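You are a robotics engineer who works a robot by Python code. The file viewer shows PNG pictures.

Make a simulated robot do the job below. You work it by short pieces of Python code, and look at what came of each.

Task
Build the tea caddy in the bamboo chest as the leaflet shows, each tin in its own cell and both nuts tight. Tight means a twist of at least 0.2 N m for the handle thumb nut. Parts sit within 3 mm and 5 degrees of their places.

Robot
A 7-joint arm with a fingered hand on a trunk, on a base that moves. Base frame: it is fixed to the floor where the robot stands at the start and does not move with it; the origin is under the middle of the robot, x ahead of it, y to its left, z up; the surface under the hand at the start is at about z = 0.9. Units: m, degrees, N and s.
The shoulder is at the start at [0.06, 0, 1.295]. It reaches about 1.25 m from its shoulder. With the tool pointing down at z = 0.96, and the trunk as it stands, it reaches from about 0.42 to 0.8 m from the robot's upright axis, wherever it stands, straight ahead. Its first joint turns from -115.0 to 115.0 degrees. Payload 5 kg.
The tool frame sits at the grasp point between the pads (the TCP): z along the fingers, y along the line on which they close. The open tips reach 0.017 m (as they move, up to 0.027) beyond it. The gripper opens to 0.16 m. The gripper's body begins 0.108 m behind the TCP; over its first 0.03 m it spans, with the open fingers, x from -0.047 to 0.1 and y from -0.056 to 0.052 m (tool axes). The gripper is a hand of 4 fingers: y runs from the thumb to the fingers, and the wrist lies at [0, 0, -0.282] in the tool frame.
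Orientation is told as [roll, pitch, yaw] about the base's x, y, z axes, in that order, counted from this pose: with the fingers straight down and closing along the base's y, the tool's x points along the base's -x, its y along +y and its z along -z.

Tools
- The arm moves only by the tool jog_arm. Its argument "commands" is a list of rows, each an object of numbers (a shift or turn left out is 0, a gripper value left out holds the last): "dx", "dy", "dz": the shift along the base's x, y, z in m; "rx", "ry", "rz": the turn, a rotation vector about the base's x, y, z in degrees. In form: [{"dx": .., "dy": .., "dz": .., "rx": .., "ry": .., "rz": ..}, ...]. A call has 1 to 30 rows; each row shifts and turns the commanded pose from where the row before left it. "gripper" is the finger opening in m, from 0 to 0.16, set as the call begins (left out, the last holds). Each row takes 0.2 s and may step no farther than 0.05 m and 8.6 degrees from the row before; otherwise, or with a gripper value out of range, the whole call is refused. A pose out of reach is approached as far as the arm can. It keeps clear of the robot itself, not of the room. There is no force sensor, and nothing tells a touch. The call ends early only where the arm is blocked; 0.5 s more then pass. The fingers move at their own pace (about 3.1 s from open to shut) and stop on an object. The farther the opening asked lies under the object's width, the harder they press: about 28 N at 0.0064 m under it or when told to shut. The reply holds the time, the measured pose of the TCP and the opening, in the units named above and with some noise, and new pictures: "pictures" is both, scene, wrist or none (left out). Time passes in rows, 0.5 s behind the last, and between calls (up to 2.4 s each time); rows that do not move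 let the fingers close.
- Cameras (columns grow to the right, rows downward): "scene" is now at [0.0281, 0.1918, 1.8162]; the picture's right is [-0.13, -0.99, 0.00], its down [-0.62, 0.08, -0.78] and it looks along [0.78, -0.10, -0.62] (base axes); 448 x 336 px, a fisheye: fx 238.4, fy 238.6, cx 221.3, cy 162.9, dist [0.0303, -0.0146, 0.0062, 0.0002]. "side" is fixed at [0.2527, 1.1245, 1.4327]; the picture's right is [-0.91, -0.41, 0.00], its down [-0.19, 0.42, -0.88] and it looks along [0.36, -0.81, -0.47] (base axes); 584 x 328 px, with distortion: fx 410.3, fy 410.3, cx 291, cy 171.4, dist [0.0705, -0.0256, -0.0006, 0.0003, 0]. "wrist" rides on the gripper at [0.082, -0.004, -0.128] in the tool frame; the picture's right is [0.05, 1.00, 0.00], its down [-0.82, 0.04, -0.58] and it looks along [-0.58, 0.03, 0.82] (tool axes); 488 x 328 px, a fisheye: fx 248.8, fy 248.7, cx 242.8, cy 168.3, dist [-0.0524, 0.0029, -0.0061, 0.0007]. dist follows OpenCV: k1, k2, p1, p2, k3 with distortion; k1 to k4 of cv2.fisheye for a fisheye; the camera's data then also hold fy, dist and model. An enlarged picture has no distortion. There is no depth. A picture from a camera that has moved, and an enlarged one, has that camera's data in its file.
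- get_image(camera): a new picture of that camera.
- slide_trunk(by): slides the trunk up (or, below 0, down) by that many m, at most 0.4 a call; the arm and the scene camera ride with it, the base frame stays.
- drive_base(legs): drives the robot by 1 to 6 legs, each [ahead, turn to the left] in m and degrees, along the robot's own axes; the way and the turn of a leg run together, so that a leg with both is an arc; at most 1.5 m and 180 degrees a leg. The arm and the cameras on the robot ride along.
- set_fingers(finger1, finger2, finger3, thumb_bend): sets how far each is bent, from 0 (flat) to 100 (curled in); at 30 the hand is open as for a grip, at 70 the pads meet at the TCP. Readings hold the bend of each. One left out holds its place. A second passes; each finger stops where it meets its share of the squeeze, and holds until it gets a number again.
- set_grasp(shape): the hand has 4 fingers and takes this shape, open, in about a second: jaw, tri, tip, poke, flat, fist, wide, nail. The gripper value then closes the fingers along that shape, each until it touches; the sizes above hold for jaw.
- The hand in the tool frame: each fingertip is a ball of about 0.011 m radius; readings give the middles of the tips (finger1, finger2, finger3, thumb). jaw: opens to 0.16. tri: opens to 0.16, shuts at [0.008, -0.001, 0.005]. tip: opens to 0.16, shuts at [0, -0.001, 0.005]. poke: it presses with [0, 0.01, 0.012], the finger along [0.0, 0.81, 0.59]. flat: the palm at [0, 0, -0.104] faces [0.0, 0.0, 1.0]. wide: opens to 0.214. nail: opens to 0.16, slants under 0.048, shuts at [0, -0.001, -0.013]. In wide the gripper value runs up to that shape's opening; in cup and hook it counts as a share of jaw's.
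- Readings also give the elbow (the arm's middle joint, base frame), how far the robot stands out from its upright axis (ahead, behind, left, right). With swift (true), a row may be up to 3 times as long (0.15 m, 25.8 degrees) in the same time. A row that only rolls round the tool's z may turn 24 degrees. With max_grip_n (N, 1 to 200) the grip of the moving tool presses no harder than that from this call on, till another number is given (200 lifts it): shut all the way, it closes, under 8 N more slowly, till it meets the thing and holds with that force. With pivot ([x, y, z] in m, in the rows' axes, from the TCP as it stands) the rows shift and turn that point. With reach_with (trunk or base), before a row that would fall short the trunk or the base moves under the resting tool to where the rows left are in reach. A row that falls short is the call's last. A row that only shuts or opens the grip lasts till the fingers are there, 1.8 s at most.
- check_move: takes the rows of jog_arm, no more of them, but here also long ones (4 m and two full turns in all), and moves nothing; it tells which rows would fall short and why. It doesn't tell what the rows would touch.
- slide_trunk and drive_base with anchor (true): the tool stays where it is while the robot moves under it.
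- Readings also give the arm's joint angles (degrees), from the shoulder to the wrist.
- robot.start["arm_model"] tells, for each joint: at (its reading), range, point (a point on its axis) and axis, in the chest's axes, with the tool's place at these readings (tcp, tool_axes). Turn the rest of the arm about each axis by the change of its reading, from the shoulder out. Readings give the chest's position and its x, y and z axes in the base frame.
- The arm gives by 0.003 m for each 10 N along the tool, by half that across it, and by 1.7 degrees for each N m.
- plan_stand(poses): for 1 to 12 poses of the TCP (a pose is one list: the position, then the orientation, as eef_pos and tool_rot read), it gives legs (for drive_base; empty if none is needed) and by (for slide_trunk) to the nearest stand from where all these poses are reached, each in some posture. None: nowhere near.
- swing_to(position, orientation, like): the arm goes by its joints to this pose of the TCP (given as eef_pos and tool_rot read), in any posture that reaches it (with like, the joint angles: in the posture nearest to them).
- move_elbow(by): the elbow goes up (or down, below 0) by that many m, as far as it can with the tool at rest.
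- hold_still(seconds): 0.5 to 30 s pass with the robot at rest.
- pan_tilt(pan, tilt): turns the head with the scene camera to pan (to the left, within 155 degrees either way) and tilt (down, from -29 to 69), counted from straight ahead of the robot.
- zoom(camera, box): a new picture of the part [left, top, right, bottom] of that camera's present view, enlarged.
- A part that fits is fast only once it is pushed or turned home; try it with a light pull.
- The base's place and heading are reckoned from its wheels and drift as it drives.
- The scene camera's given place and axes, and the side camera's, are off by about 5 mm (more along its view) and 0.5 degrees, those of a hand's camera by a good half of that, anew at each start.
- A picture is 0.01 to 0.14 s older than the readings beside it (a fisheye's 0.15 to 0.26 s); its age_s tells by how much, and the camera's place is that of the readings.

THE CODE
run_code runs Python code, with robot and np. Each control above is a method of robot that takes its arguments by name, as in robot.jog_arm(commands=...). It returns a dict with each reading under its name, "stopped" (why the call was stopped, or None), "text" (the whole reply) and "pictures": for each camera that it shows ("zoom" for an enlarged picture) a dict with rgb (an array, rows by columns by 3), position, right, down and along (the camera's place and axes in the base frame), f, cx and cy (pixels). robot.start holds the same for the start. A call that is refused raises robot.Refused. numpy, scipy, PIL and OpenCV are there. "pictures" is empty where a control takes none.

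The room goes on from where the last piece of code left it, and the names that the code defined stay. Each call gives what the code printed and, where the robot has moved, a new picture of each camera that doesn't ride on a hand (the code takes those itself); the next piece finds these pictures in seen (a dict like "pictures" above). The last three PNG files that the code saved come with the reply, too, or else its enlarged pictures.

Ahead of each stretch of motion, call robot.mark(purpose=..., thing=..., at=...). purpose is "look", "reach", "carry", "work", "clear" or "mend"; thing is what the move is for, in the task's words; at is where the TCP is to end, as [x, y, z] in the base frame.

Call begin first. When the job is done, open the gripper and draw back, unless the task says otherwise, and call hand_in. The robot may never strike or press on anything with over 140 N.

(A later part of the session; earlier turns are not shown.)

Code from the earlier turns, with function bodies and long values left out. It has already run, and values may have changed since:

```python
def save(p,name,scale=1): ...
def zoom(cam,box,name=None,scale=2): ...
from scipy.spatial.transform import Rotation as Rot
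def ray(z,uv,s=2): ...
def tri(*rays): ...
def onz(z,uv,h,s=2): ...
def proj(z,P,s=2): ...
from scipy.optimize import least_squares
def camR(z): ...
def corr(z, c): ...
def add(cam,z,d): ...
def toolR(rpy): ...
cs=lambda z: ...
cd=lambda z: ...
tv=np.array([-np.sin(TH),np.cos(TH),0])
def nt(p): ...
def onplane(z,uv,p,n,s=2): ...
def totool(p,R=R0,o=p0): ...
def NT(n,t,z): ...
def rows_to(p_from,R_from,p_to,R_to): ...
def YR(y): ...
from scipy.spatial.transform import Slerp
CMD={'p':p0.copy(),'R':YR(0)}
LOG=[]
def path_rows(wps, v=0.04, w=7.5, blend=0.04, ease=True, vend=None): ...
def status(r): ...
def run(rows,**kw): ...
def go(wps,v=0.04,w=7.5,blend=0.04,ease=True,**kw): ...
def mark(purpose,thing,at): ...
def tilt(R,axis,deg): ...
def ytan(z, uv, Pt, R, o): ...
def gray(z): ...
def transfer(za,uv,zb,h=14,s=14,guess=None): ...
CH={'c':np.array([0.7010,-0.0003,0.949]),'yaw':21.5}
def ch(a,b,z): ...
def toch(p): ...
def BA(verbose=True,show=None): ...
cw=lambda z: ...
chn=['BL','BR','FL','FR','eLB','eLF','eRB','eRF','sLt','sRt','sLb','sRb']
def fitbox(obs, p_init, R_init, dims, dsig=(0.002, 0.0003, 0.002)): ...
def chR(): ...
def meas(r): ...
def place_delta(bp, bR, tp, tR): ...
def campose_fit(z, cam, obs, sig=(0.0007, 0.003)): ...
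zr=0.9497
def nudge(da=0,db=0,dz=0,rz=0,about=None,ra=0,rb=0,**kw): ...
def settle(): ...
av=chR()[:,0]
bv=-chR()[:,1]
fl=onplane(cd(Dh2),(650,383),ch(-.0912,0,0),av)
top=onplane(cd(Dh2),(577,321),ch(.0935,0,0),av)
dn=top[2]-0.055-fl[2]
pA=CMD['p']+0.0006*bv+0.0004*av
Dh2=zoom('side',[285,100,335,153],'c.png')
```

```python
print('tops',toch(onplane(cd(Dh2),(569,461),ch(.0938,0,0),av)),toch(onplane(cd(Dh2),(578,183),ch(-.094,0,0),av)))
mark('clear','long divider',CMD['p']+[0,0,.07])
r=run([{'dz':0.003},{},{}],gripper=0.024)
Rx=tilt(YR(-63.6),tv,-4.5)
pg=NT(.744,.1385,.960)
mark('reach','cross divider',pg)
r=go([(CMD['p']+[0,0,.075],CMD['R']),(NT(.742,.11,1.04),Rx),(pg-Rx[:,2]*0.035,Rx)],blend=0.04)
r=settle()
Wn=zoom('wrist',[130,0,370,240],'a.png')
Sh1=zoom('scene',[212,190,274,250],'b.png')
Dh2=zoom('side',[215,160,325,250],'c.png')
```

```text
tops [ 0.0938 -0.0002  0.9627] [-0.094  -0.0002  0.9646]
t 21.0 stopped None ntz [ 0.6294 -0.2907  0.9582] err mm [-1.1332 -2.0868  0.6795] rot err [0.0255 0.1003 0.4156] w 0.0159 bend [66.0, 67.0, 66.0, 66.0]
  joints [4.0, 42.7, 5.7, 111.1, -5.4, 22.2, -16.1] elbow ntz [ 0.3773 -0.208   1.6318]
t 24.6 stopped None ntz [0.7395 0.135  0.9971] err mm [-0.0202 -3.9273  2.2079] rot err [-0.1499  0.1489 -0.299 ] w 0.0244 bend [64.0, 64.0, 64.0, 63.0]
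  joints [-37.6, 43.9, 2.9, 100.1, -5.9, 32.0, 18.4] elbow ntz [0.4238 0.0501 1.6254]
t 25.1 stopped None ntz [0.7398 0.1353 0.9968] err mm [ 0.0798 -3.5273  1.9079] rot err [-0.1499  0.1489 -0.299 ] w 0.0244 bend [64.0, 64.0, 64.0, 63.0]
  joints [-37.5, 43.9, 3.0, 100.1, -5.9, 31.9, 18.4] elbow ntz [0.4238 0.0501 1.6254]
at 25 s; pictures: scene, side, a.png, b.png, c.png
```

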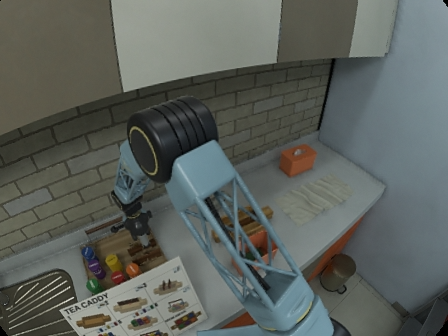

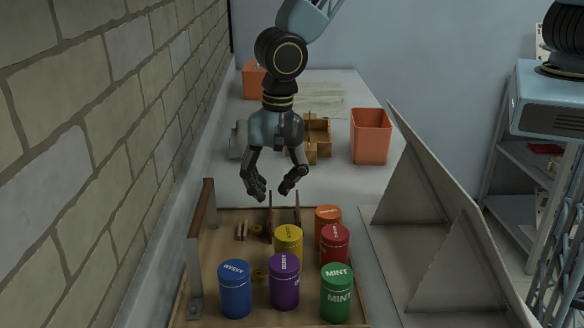

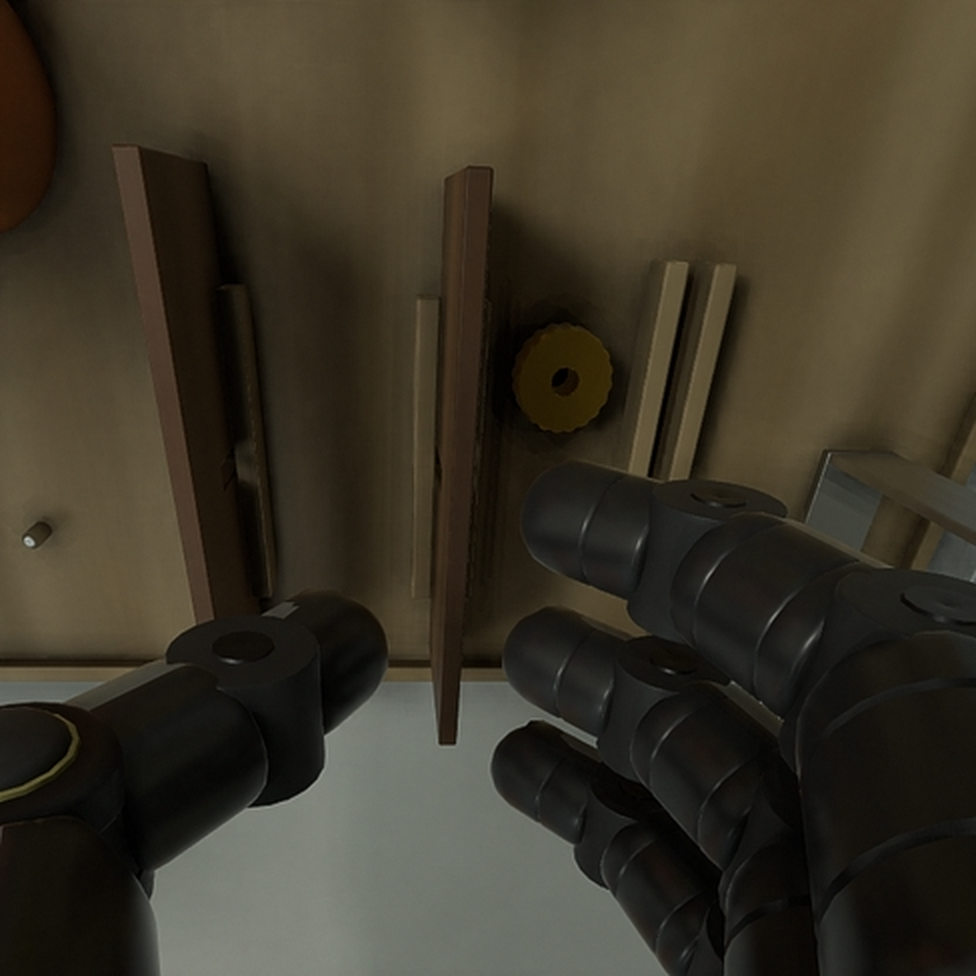

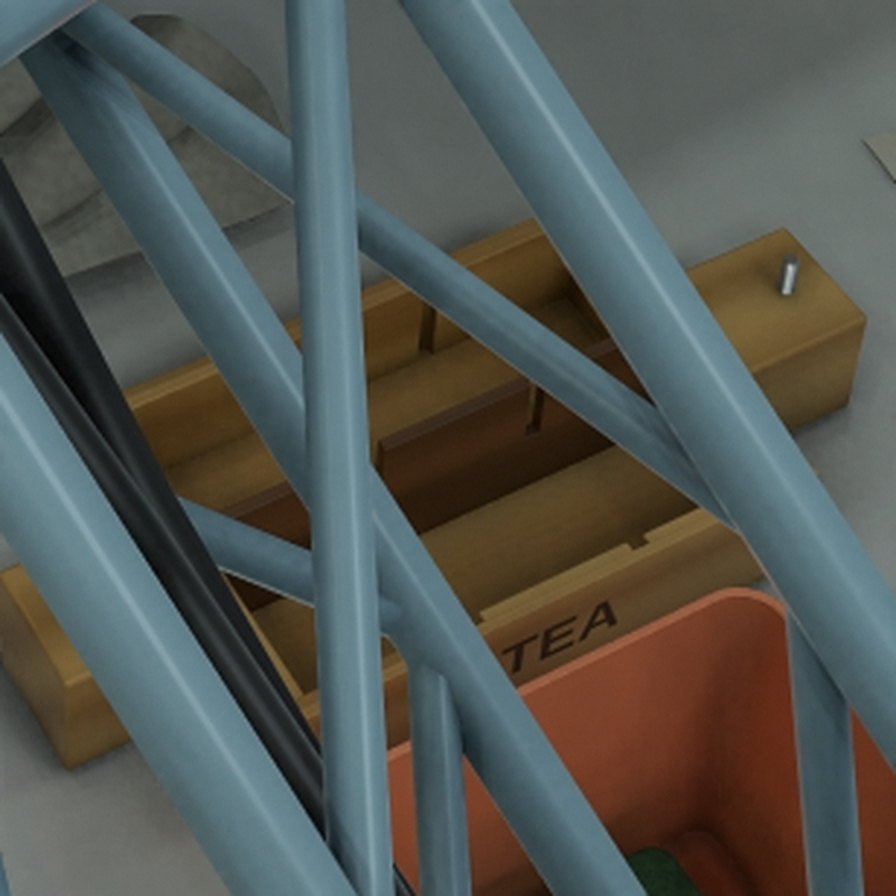

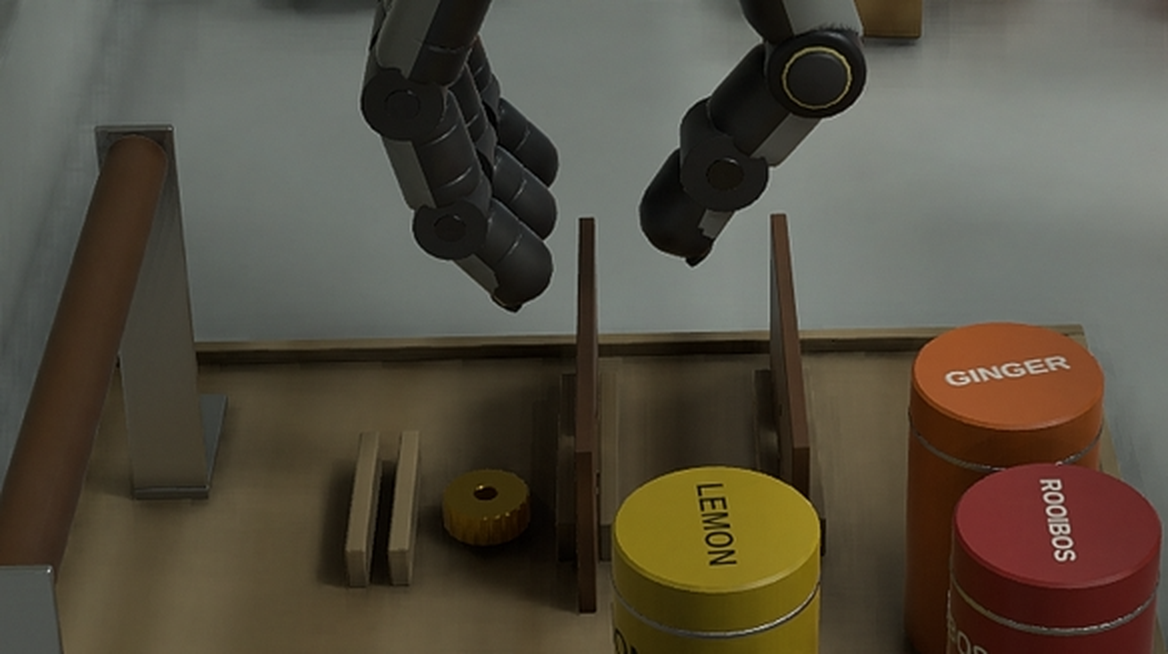

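```python
z=cw(Wn)
print(nt(onz(z,(480,167),.9633)),nt(onz(z,(448,744),.9633)),'c2',nt(onz(z,(125,146),.9633)),'nut',nt(onz(z,(565,381),.922)))
add('wrist',Wn,{'c1Lt':(480,167),'c1Rt':(448,744),'c2Lt':(125,146),'nutB':(565,381)})
def anchor(rot=False):
    pm,Rm=meas(LOG[-1][1]); CMD['p']=pm.copy()
    if rot: CMD['R']=Rm.copy()
anchor()
r=go([(pg,Rx)],v=0.015)
r=run([{}]*2,gripper=0.0,max_grip_n=12); print(r['fingertips'])
Wn=zoom('wrist',[150,0,350,260],'a.png')
Dh2=zoom('side',[215,160,325,250],'c.png')
```

```text
[0.7438 0.2172 0.9633] [0.7448 0.0894 0.9633] c2 [0.6835 0.2166 0.9633] nut [0.7738 0.1763 0.922 ]
t 26.2 stopped None ntz [0.7453 0.1405 0.9587] err mm [ 0.3116  2.3689 -1.3   ] rot err [-0.1499  0.1489 -0.299 ] w 0.0244 bend [64.0, 64.0, 64.0, 63.0]
  joints [-38.1, 47.6, 2.6, 98.7, -6.1, 29.7, 18.8] elbow ntz [0.4425 0.0613 1.5992]
t 28.0 stopped None ntz [0.7456 0.1405 0.9586] err mm [ 0.6116  2.4689 -1.4   ] rot err [-0.1058  0.0591 -0.1989] w 0.0021 bend [70.0, 70.0, 70.0, 69.0]
  joints [-38.1, 47.6, 2.6, 98.8, -6.1, 29.6, 18.8] elbow ntz [0.4425 0.0613 1.5992]
[[0.0301, 0.0093, 0.0067], [-0.0001, 0.0092, 0.006], [-0.0296, 0.0096, 0.0057], [-0.0008, -0.0142, 0.0034]]
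at 28 s; pictures: scene, side, a.png, c.png
```

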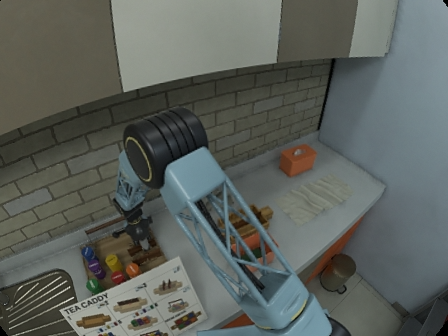

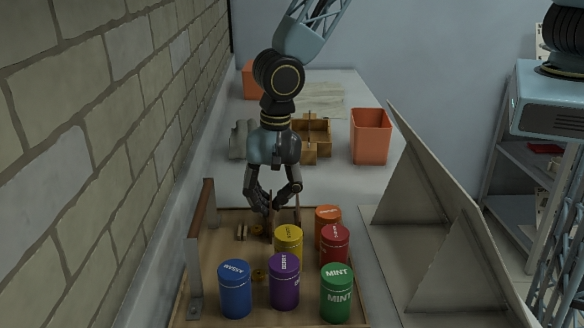

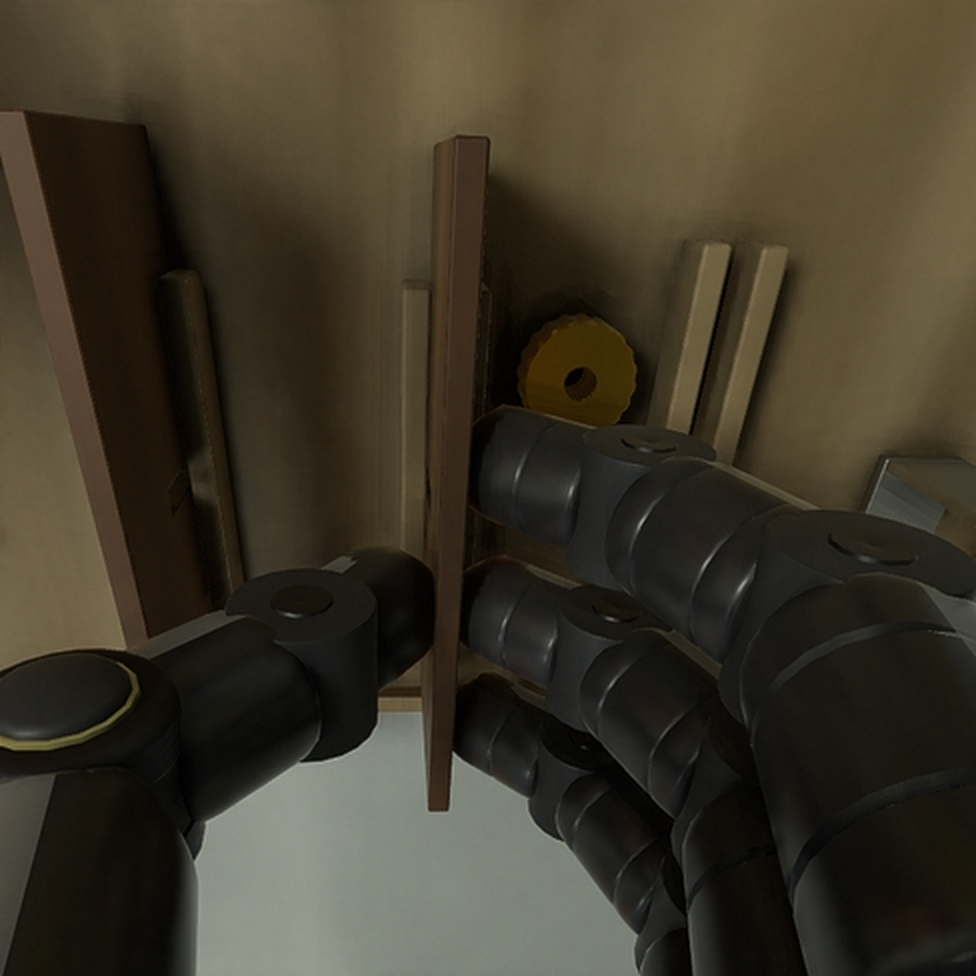

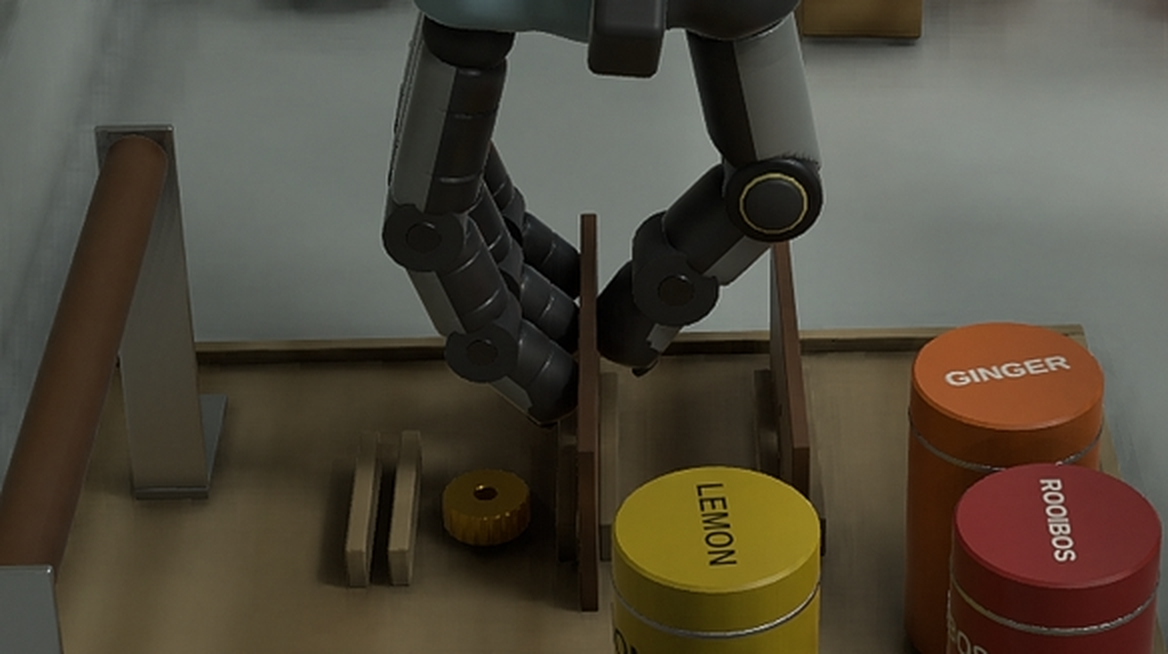

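```python
CMD['p']=CMD['p']+np.array([-0.08,3.53,-1.91])/1000
pm,Rm=meas(LOG[-1][1])
# held divider in the tool frame, from its place in the holder
def held(bp,bR):
    pm,Rm=meas(LOG[-1][1]); return Rm.T@(bp-pm),Rm.T@bR
def pose_for(h,tp,tR):
    R=tR@h[1].T; return tp-R@h[0],R
def Rz(d): return Rot.from_rotvec([0,0,d],degrees=True).as_matrix()
hx=held(NT(.7438,.1533,.9633-.0275),Rz(26.4+90))
print(hx[0])
RX=Rz(CH['yaw']+180)   # box x toward the robot (camera side)
ph,Rh=pose_for(hx,ch(-.0305,0,.968+.0275),RX)
print(nt(ph),Rh[:,0],Rh[:,2])
mark('carry','cross divider',ph-[0,0,.044])
Rm_=Slerp([0,1],Rot.from_matrix([CMD['R'],Rh]))
r=go([(CMD['p']+[0,0,.022],CMD['R'])],v=0.011,ease=False)
r=go([(NT(.74,.125,1.05),CMD['R']),(ph+[0,0,.03],Rh),(ph,Rh)],v=0.04,blend=0.04)
r=settle()
Wh1=zoom('wrist',[130,0,370,240],'a.png')
Sh1=zoom('scene',[212,185,274,250],'b.png')
Dh2=zoom('side',[285,97,335,150],'c.png')
```

```text
[ 0.0129 -0.0035  0.0226]
[ 0.6402 -0.3371  1.0183] [-0.9322 -0.3619 -0.0017] [-0.0261  0.0721 -0.9971]
t 28.8 stopped None ntz [0.7441 0.1401 0.9816] err mm [-0.5084 -2.0611  1.51  ] rot err [-0.1058  0.0591 -0.1989] w 0.0013 bend [70.0, 70.0, 70.0, 69.0]
  joints [-37.9, 45.6, 2.8, 99.1, -6.0, 31.2, 18.6] elbow ntz [0.4321 0.0554 1.614 ]
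t 32.5 stopped None ntz [ 0.64   -0.3395  1.0183] err mm [ 0.9402 -2.2088  0.    ] rot err [-0.108   0.2799 -0.22  ] w 0.0017 bend [71.0, 71.0, 70.0, 69.0]
  joints [25.6, 45.3, 29.9, 101.7, -25.7, 42.1, -94.2] elbow ntz [ 0.3057 -0.3112  1.6151]
t 33.0 stopped None ntz [ 0.6403 -0.3398  1.0179] err mm [ 1.2402 -2.3088 -0.4   ] rot err [-0.2011  0.244  -0.3199] w 0.0018 bend [71.0, 71.0, 70.0, 69.0]
  joints [25.6, 45.3, 29.8, 101.8, -25.7, 42.0, -94.1] elbow ntz [ 0.3096 -0.3113  1.6206]
at 33 s; pictures: scene, side, a.png, b.png, c.png
```

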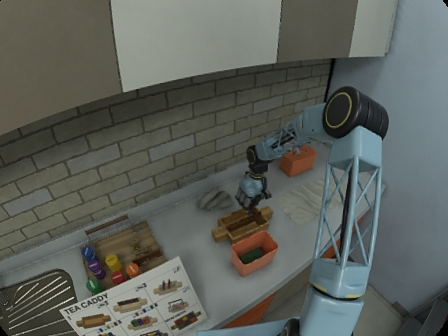

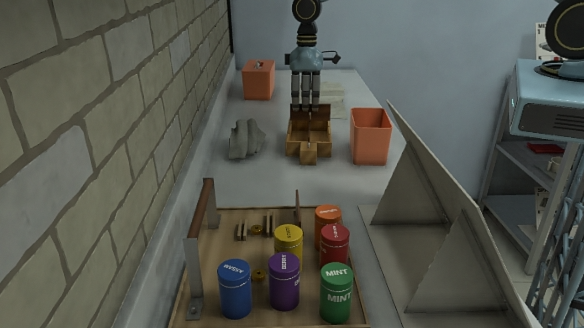

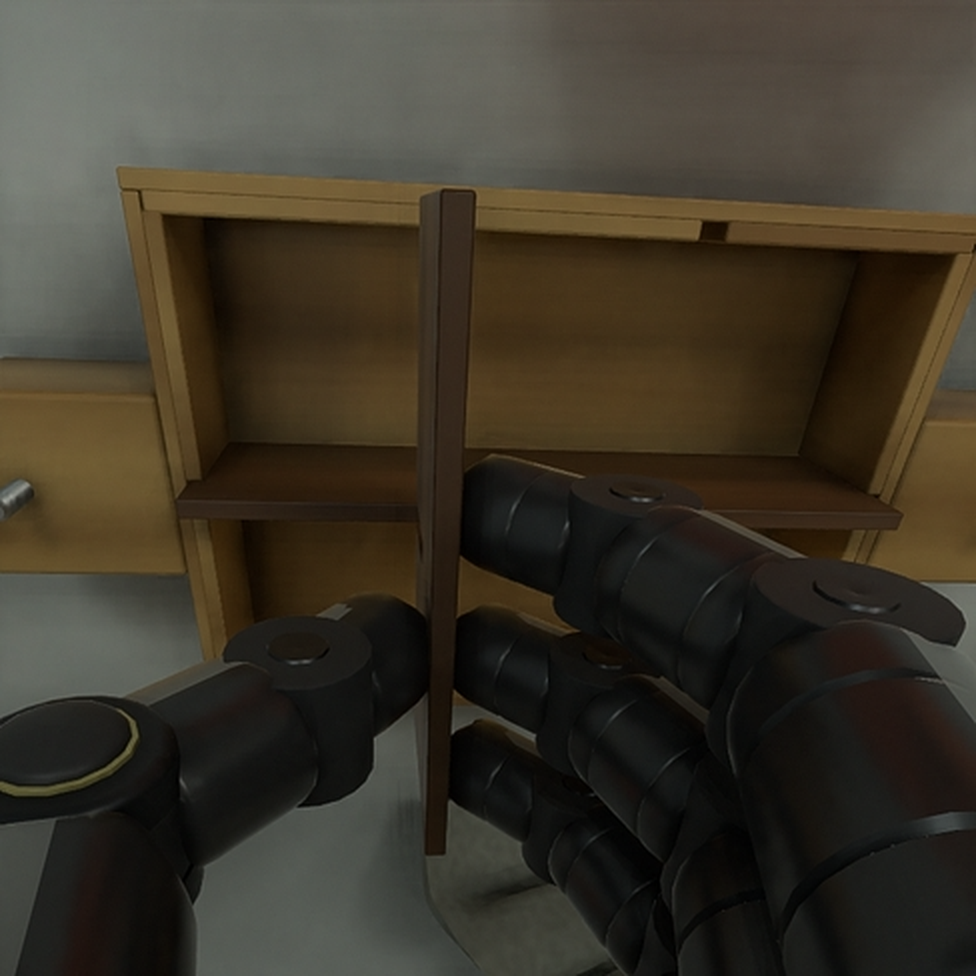

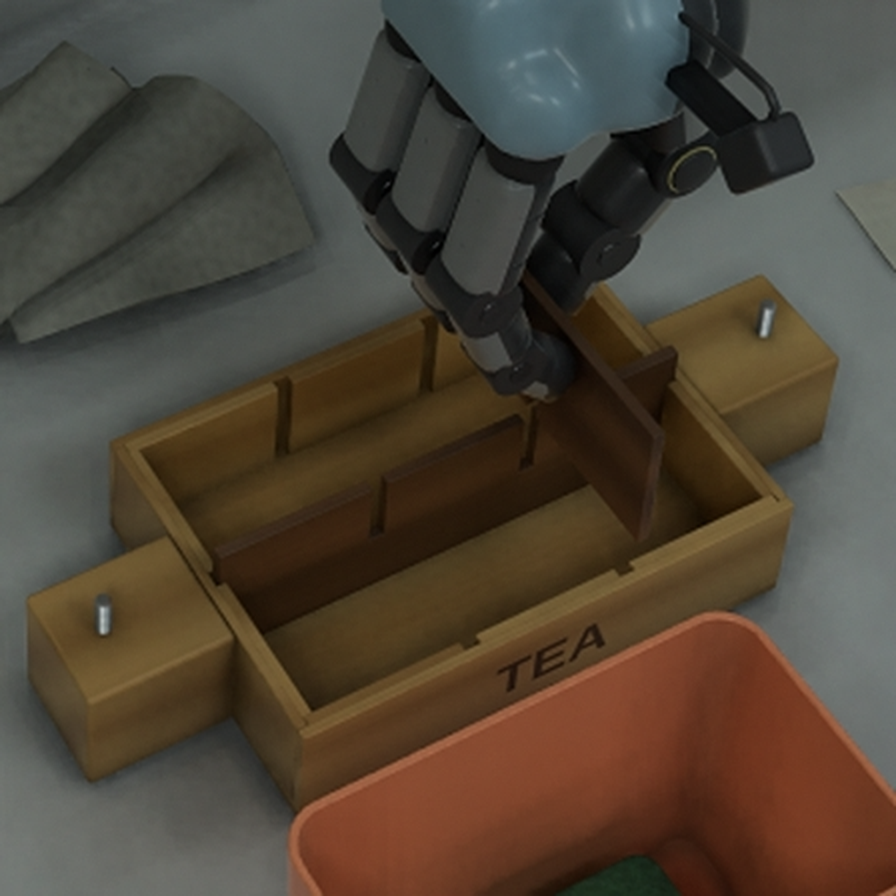

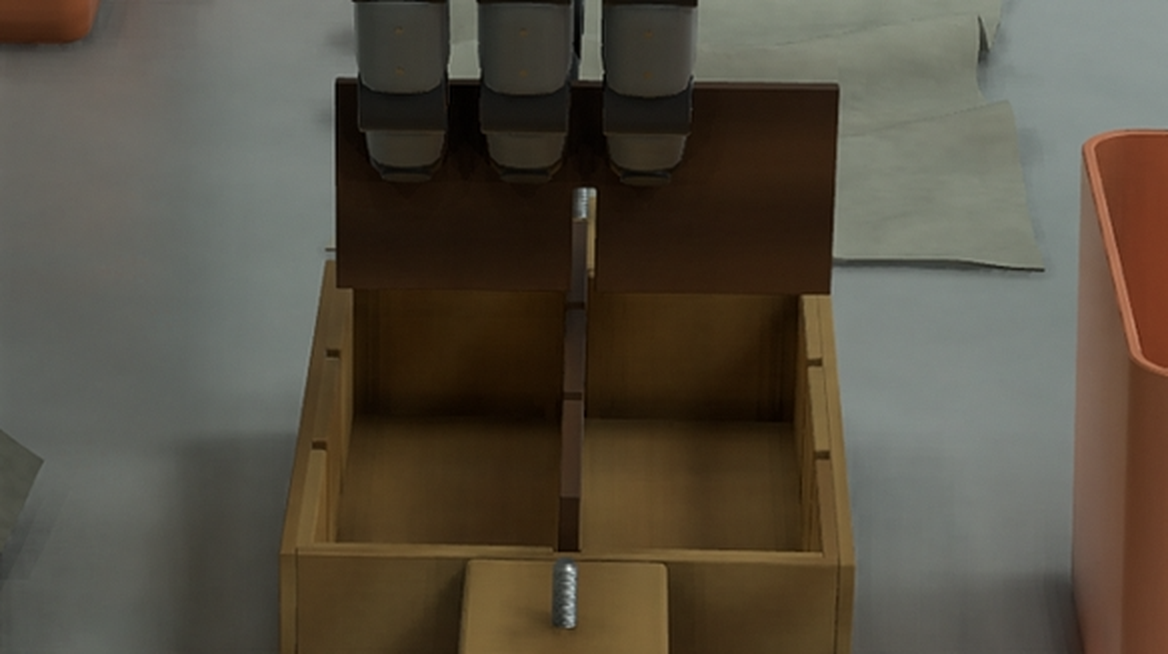

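```python
z=cw(Wh1)
print('FR',toch(onz(z,(118,167),zr)),'groove L',[toch(onz(z,uv,zr)) for uv in [(701,220),(728,222),(699,241),(726,242)]])
print('long top',[toch(onz(z,uv,.9635)) for uv in [(177,500),(177,518),(902,512),(899,529)]])
obs=[(z,(443,190),(1,1,1)),(z,(477,191),(1,-1,1)),(z,(420,197),(1,1,-1)),(z,(425,855),(-1,1,1)),(z,(445,855),(-1,-1,1)),
 (cd(Dh2),(336,77),(-1,1,1)),(cd(Dh2),(337,288),(-1,-1,-1)),(cd(Dh2),(839,84),(1,1,1)),(cd(Dh2),(831,295),(1,-1,-1)),
 (cs(Sh1),(662,435),(1,0,1)),(cs(Sh1),(638,542),(1,-1,-1))]
print(RX[:,1]@av)
bp,bR,bd=fitbox(obs,ch(-.03,0,.995),RX,np.array([.126,.0045,.055]))
print(toch(bp),Rot.from_matrix(chR().T@bR@RX.T@chR()).as_rotvec(degrees=True))
for q in [(1,0,-1),(-1,0,-1),(1,0,1),(-1,0,1)]: print(q,toch(bp+bR@(np.array(q)*bd/2)))
Wn=zoom('wrist',[190,0,290,70],'a.png')
Wfar=zoom('wrist',[200,150,290,240],'b.png')
```

```text
FR [-0.0985 -0.0651  0.9497] groove L [array([ 0.0284, -0.0611,  0.9497]), array([ 0.0348, -0.061 ,  0.9497]), array([ 0.029 , -0.0572,  0.9497]), array([ 0.0354, -0.0572,  0.9497])]
long top [array([-0.0947,  0.0004,  0.9635]), array([-0.0954,  0.0049,  0.9635]), array([0.0946, 0.0005, 0.9635]), array([0.0957, 0.0052, 0.9635])]
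-0.9999999999999999
box res [2.3897 1.9605 1.2522 0.7751 1.624  2.8521 2.819  5.4233 5.5257 6.3449 4.6057] dims [0.1257 0.0045 0.0567]
[-0.0334  0.0003  0.9957] [-0.0371  0.8823  0.1407]
(1, 0, -1) [-0.034  -0.0625  0.9673]
(-1, 0, -1) [-0.0337  0.0632  0.9674]
(1, 0, 1) [-0.0331 -0.0625  1.0239]
(-1, 0, 1) [-0.0328  0.0632  1.024 ]
at 33 s; pictures: a.png, b.png
```

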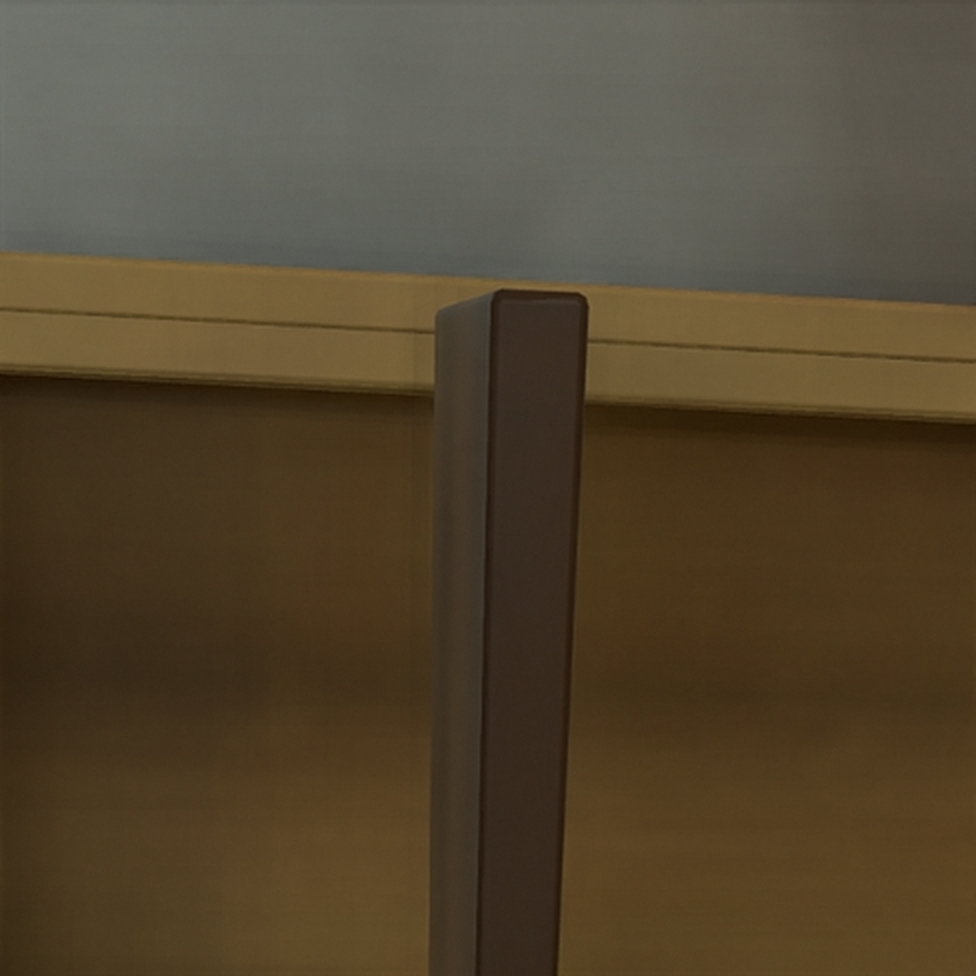

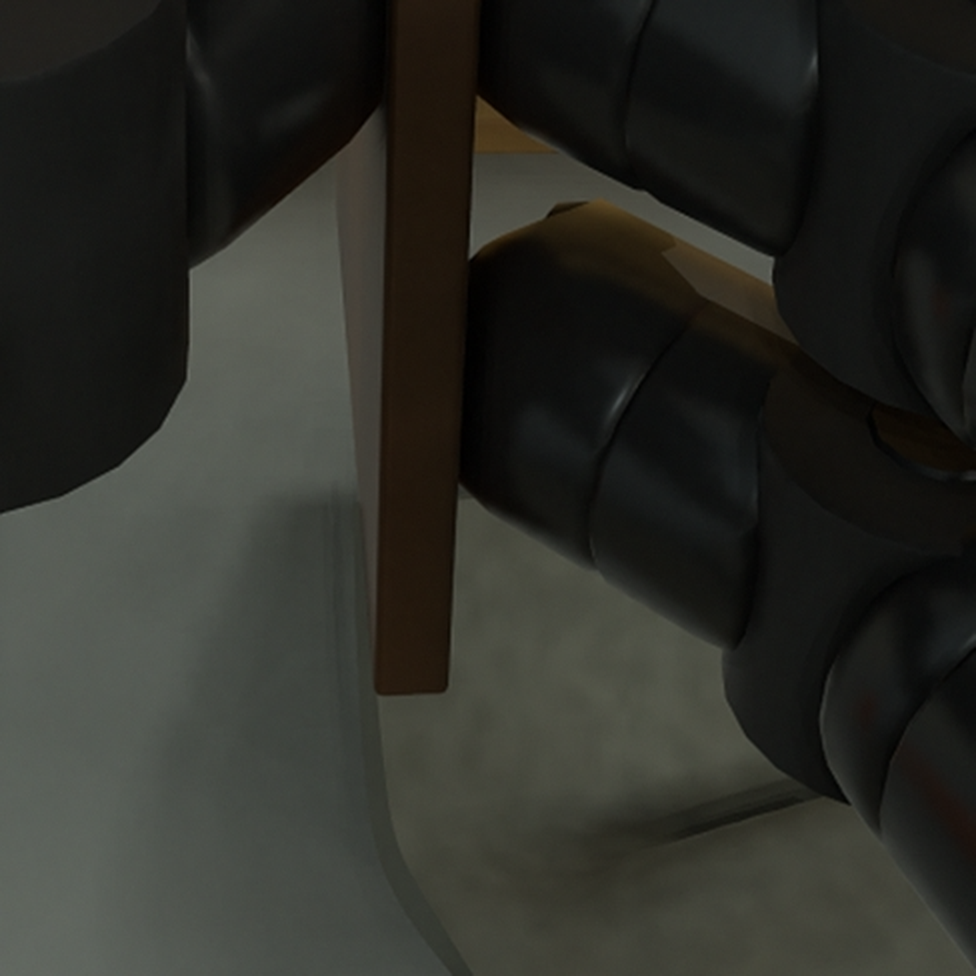

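```python
Wl=zoom('wrist',[50,0,230,180],'a.png')
Wr=zoom('wrist',[290,10,460,180],'b.png')
```

```text
at 33 s; pictures: a.png, b.png
```

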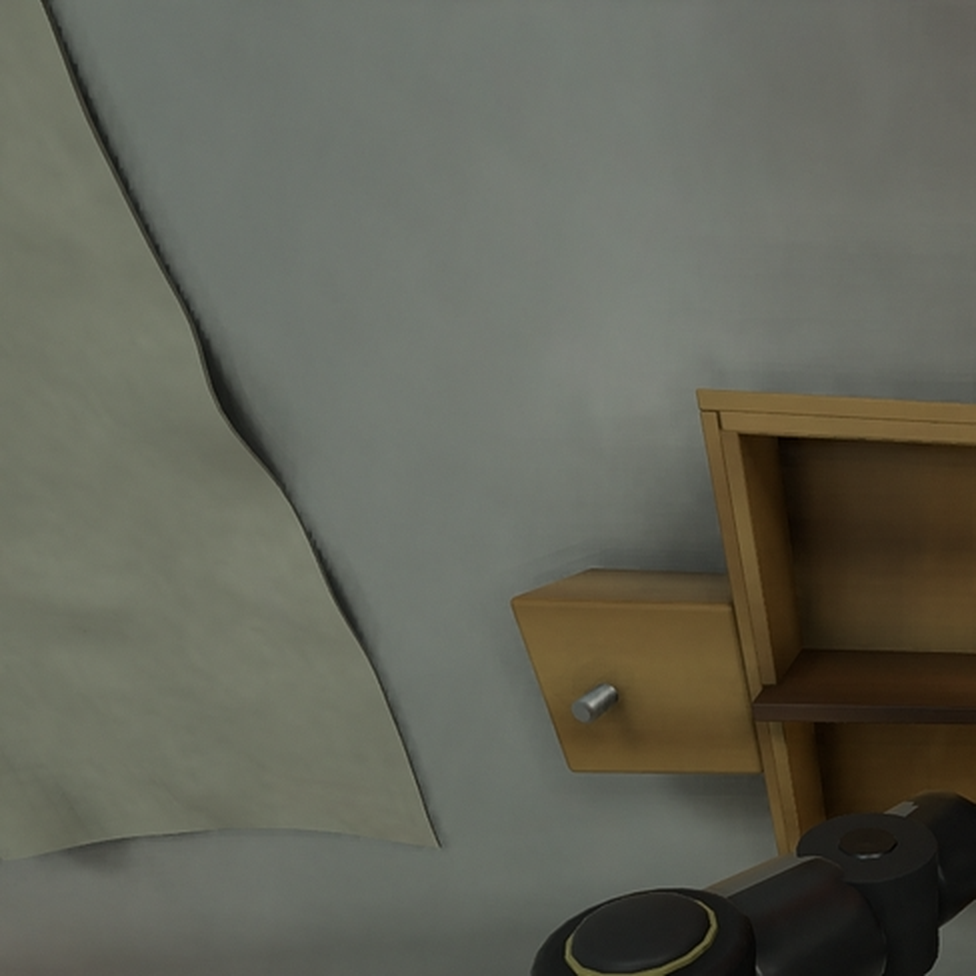

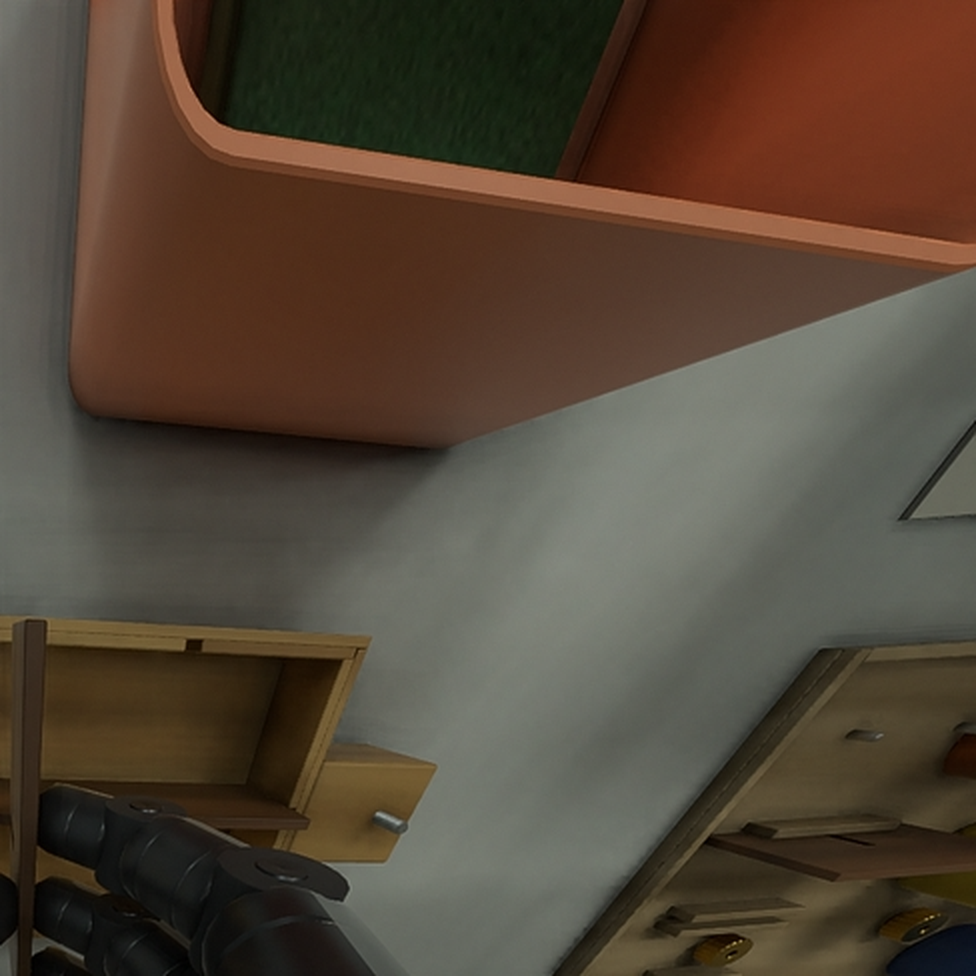

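```python
add('wrist',Wl,{'FR':(696,389),'eRF':(511,600),'eRB':(568,772),'sRt':(581,712),'sRb':(609,695)})
add('wrist',Wr,{'FL':(372,636),'eLF':(437,765),'eLB':(386,862),'sLt':(403,828),'sLb':(380,817),'eLFb':(368,745)})
C,P=BA(show=chn)
for n in chn: print(n,toch(P[n]))
def fit_chest():
    mod={'BL':(.099,.0677),'BR':(-.099,.0677),'FL':(.099,-.0677),'FR':(-.099,-.0677),'sLt':(.137,0),'sRt':(-.137,0),'eLB':(.1545,.0233),'eLF':(.1545,-.0233),'eRB':(-.1545,.0233),'eRF':(-.1545,-.0233)}
    def res(x):
        c,s=np.cos(x[2]),np.sin(x[2]); return np.concatenate([P[n][:2]-(x[:2]+[-a*s+b*c,a*c+b*s]) for n,(a,b) in mod.items()])
    s=least_squares(res,[.7,0,.37]); CH['c']=np.array([s.x[0],s.x[1],np.mean([P[n][2] for n in ['BL','BR','FL','FR']])]); CH['yaw']=np.degrees(s.x[2]); print(CH,np.abs(s.fun).max())
fit_chest(); zr=CH['c'][2]; av=chR()[:,0]; bv=-chR()[:,1]; RX=Rz(CH['yaw']+180)
z=cw(Wh1)
print('groove L',[toch(onz(z,uv,zr)) for uv in [(701,220),(728,222),(699,241),(726,242)]])
print('long top',[toch(onz(z,uv,zr+.0138)) for uv in [(177,500),(177,518),(902,512),(899,529)]])
obs=[(cw(Wn),(492,291),(1,1,1)),(cw(Wn),(589,295),(1,-1,1)),(cw(Wn),(436,311),(1,1,-1)),(cw(Wfar),(375,694),(-1,1,1)),(cw(Wfar),(448,692),(-1,-1,1)),(cw(Wfar),(333,170),(-1,1,-1)),
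 (cd(Dh2),(336,77),(-1,1,1)),(cd(Dh2),(337,288),(-1,-1,-1)),(cd(Dh2),(839,84),(1,1,1)),(cd(Dh2),(831,295),(1,-1,-1)),
 (cs(Sh1),(662,435),(1,0,1)),(cs(Sh1),(638,542),(1,-1,-1))]
bp,bR,bd=fitbox(obs,ch(-.03,0,.995),RX,np.array([.126,.0045,.055]))
print(toch(bp),Rot.from_matrix(chR().T@bR@RX.T@chR()).as_rotvec(degrees=True))
for q in [(1,0,-1),(-1,0,-1),(1,0,1),(-1,0,1)]: print(q,toch(bp+bR@(np.array(q)*bd/2)))
```

```text
scene [-0.0122 -8.6198  1.1726] [ 0.5387 -0.332  -0.8658]
side [ 0.691  -0.9203  1.3161] [ 0.1495 -0.2315  0.1031]
wrist [-0.3725  3.9208  7.2158] [ 0.1813 -0.0382 -0.0293]
 pose [0.5569 0.0221 1.3076] [ 0.1595 -0.0862 -0.1843] [0.0072 0.0449 0.0016]
 pose [0.5574 0.5144 1.1245] [ 0.126  -0.278   0.3644] [0.0413 0.015  0.0116]
 pose [0.5782 0.592  1.1866] [ 0.1178  0.2969 -0.273 ] [-0.1024 -0.0116  0.0551]
 pose [ 0.6545 -0.0651  1.1461] [-0.0372 -1.5595 -0.3078] [ 0.2414 -0.0099 -0.0704]
 pose [0.6619 0.0905 1.1412] [ 0.4446 -0.0836  0.2022] [0.0409 0.0683 0.0203]
BL [0.7278 0.1169 0.9504] c0.6 i0.2 r0.1 r0.2 r0.1 i0.4
BR [ 0.8004 -0.0674  0.95  ] c0.4 i0.1 r0.3 i0.3
FL [0.6017 0.0674 0.9501] c1.7 i0.1 r0.2 r0.1 i0.5 r0.1
FR [ 0.6741 -0.1168  0.95  ] c0.5 i0.8 r0.4 i0.5 r0.1
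eLB [0.6663 0.1528 0.9486] c0.4 i0.4 r0.1 r0.0
eLF [0.6231 0.1356 0.9487] c0.3 i0.6 r0.6 r0.3
eRB [ 0.779  -0.1354  0.9497] c0.2 i0.6 r0.3 r0.2 r0.2
eRF [ 0.7352 -0.1512  0.9506] c0.3 i0.5 r0.2 r0.2 r0.1
sLb [0.6507 0.1286 0.9498] c1.7 i0.5 r0.6 r0.3
sLt [0.6508 0.1277 0.9651] c0.7 i0.1 r0.3 i0.3 r0.2
sRb [ 0.7511 -0.1275  0.9501] c1.5 i0.3 r0.5 r0.4
sRt [ 0.7507 -0.1276  0.9655] c0.3 i0.3 r0.3 r0.2
BL [0.0992 0.0681 0.9504]
BR [-0.0988  0.0683  0.95  ]
FL [ 0.0992 -0.0674  0.9501]
FR [-0.0987 -0.0673  0.95  ]
eLB [0.1551 0.0239 0.9486]
eLF [ 0.1549 -0.0226  0.9487]
eRB [-0.1543  0.0236  0.9497]
eRF [-0.1531 -0.023   0.9506]
sLt [0.1374 0.0003 0.9651]
sRt [-0.1368  0.0001  0.9655]
sLb [0.1383 0.0005 0.9498]
sRb [-0.1368  0.0005  0.9501]
{'c': array([0.7009, 0.0002, 0.9501]), 'yaw': np.float64(21.379409866090462)} 0.0009136637346792709
groove L [array([ 0.0274, -0.064 ,  0.9501]), array([ 0.0337, -0.0639,  0.9501]), array([ 0.0279, -0.0601,  0.9501]), array([ 0.0343, -0.0602,  0.9501])]
long top [array([-0.0948, -0.0026,  0.9639]), array([-0.0956,  0.0019,  0.9639]), array([ 0.093 , -0.003 ,  0.9639]), array([0.0941, 0.0017, 0.9639])]
box res [0.88   0.3183 1.4984 0.7366 1.255  3.496  2.2571 4.5987 3.3068 1.8099 2.6972 1.8614] dims [0.125  0.0046 0.058 ]
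[-0.0339 -0.0025  0.9951] [0.5627 0.7113 0.3768]
(1, 0, -1) [-0.0346 -0.0653  0.9667]
(-1, 0, -1) [-0.0338  0.0597  0.9655]
(1, 0, 1) [-0.0339 -0.0647  1.0247]
(-1, 0, 1) [-0.0331  0.0602  1.0235]
at 33 s; pictures: none, as the robot has not moved
```

```python
def fitbox(obs,p_init,R_init,dims,dsig=(.001,.0002,.0005)):
    rays=[(ray(o[0],o[1]),np.array(o[2],float),np.array(o[3],float) if len(o)>3 else None) for o in obs]
    def res(x):
        R=Rot.from_rotvec(x[3:6]).as_matrix()@R_init; r=[]
        for (o,d),q,q2 in rays:
            v=x[:3]+R@(q*x[6:9]/2)-o; sg=0.0001+0.0004*np.linalg.norm(v)
            if q2 is None: r+=list((v-d*(v@d))/sg)
            else:
                nn=np.cross(d,R@((q2-q)*x[6:9])); r+=[v@nn/np.linalg.norm(nn)/sg,0,0]
        return np.r_[r,(x[6:9]-dims)/np.array(dsig)]
    s=least_squares(res,np.r_[p_init,0,0,0,dims],x_scale=.001)
    print('box res',np.linalg.norm(s.fun[:-3].reshape(-1,3),axis=1),'dims',s.x[6:9])
    bp,bR,bd=s.x[:3],Rot.from_rotvec(s.x[3:6]).as_matrix()@R_init,s.x[6:9]
    print(' centre',toch(bp),'rot (a,-b,z)',chR().T@np.degrees(s.x[3:6]))
    for q in [(1,0,-1),(-1,0,-1),(1,0,1),(-1,0,1)]: print(' ',q,toch(bp+bR@(np.array(q)*bd/2)))
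    return bp,bR,bd
obs[5]=(cw(Wfar),(336,200),(-1,1,-1),(-1,1,1))
bp,bR,bd=fitbox(obs,ch(-.03,0,.995),RX,np.array([.126,.0045,.055]))
```

```text
box res [0.727  0.8439 0.1857 0.3511 0.3619 0.08   1.0337 0.7317 1.6791 1.4185 2.1234 0.6098] dims [0.1262 0.0047 0.055 ]
 centre [-0.0338 -0.0019  0.9954] rot (a,-b,z) [0.2476 0.6811 0.4043]
  (1, 0, -1) [-0.0345 -0.0651  0.9682]
  (-1, 0, -1) [-0.0336  0.0611  0.9676]
  (1, 0, 1) [-0.0339 -0.0648  1.0232]
  (-1, 0, 1) [-0.033   0.0613  1.0226]
at 33 s; pictures: none, as the robot has not moved
```

```python
hx=held(bp,bR)
pn,Rn=place_delta(bp,bR,ch(-.0311,0,.9655+.0275),RX)
r=go([(pn+[0,0,.0018],Rn),(pn,Rn)],v=0.003,w=2,ease=False,blend=0.0005)
r=settle()
def est(h):
    pm,Rm=meas(LOG[-1][1]); bp=pm+Rm@h[0]; bR=Rm@h[1]
    return bp,bR
def show_est(h,dims,Rref):
    bp,bR=est(h); print('est centre',toch(bp),'rot',chR().T@Rot.from_matrix(bR@Rref.T).as_rotvec(degrees=True))
    for q in [(1,0,-1),(-1,0,-1)]: print(' ',q,toch(bp+bR@(np.array(q)*dims/2)))
show_est(hx,bd,RX)
Wn=zoom('wrist',[190,0,290,70],'a.png')
Sh1=zoom('scene',[232,200,266,234],'b.png')
Dh2=zoom('side',[285,97,335,150],'c.png')
```

```text
t 33.5 stopped None ntz [ 0.642  -0.3379  1.0168] err mm [ 1.2056 -2.6848  0.8295] rot err [-0.0926  0.011   0.0865] w 0.0018 bend [71.0, 71.0, 70.0, 69.0]
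  joints [26.0, 45.6, 30.3, 101.7, -25.3, 41.7, -94.6] elbow ntz [ 0.3061 -0.3136  1.615 ]
t 34.0 stopped None ntz [ 0.6422 -0.3379  1.0166] err mm [ 1.3056 -2.5848  0.6295] rot err [-0.0926  0.011   0.0865] w 0.0018 bend [71.0, 71.0, 70.0, 69.0]
  joints [26.0, 45.7, 30.3, 101.7, -25.3, 41.7, -94.6] elbow ntz [ 0.3061 -0.3136  1.615 ]
est centre [-0.0315  0.0001  0.994 ] rot [-0.2607 -0.013   0.4034]
  (1, 0, -1) [-0.0319 -0.0629  0.9662]
  (-1, 0, -1) [-0.031   0.0633  0.9668]
at 34 s; pictures: scene, side, a.png, b.png, c.png
```

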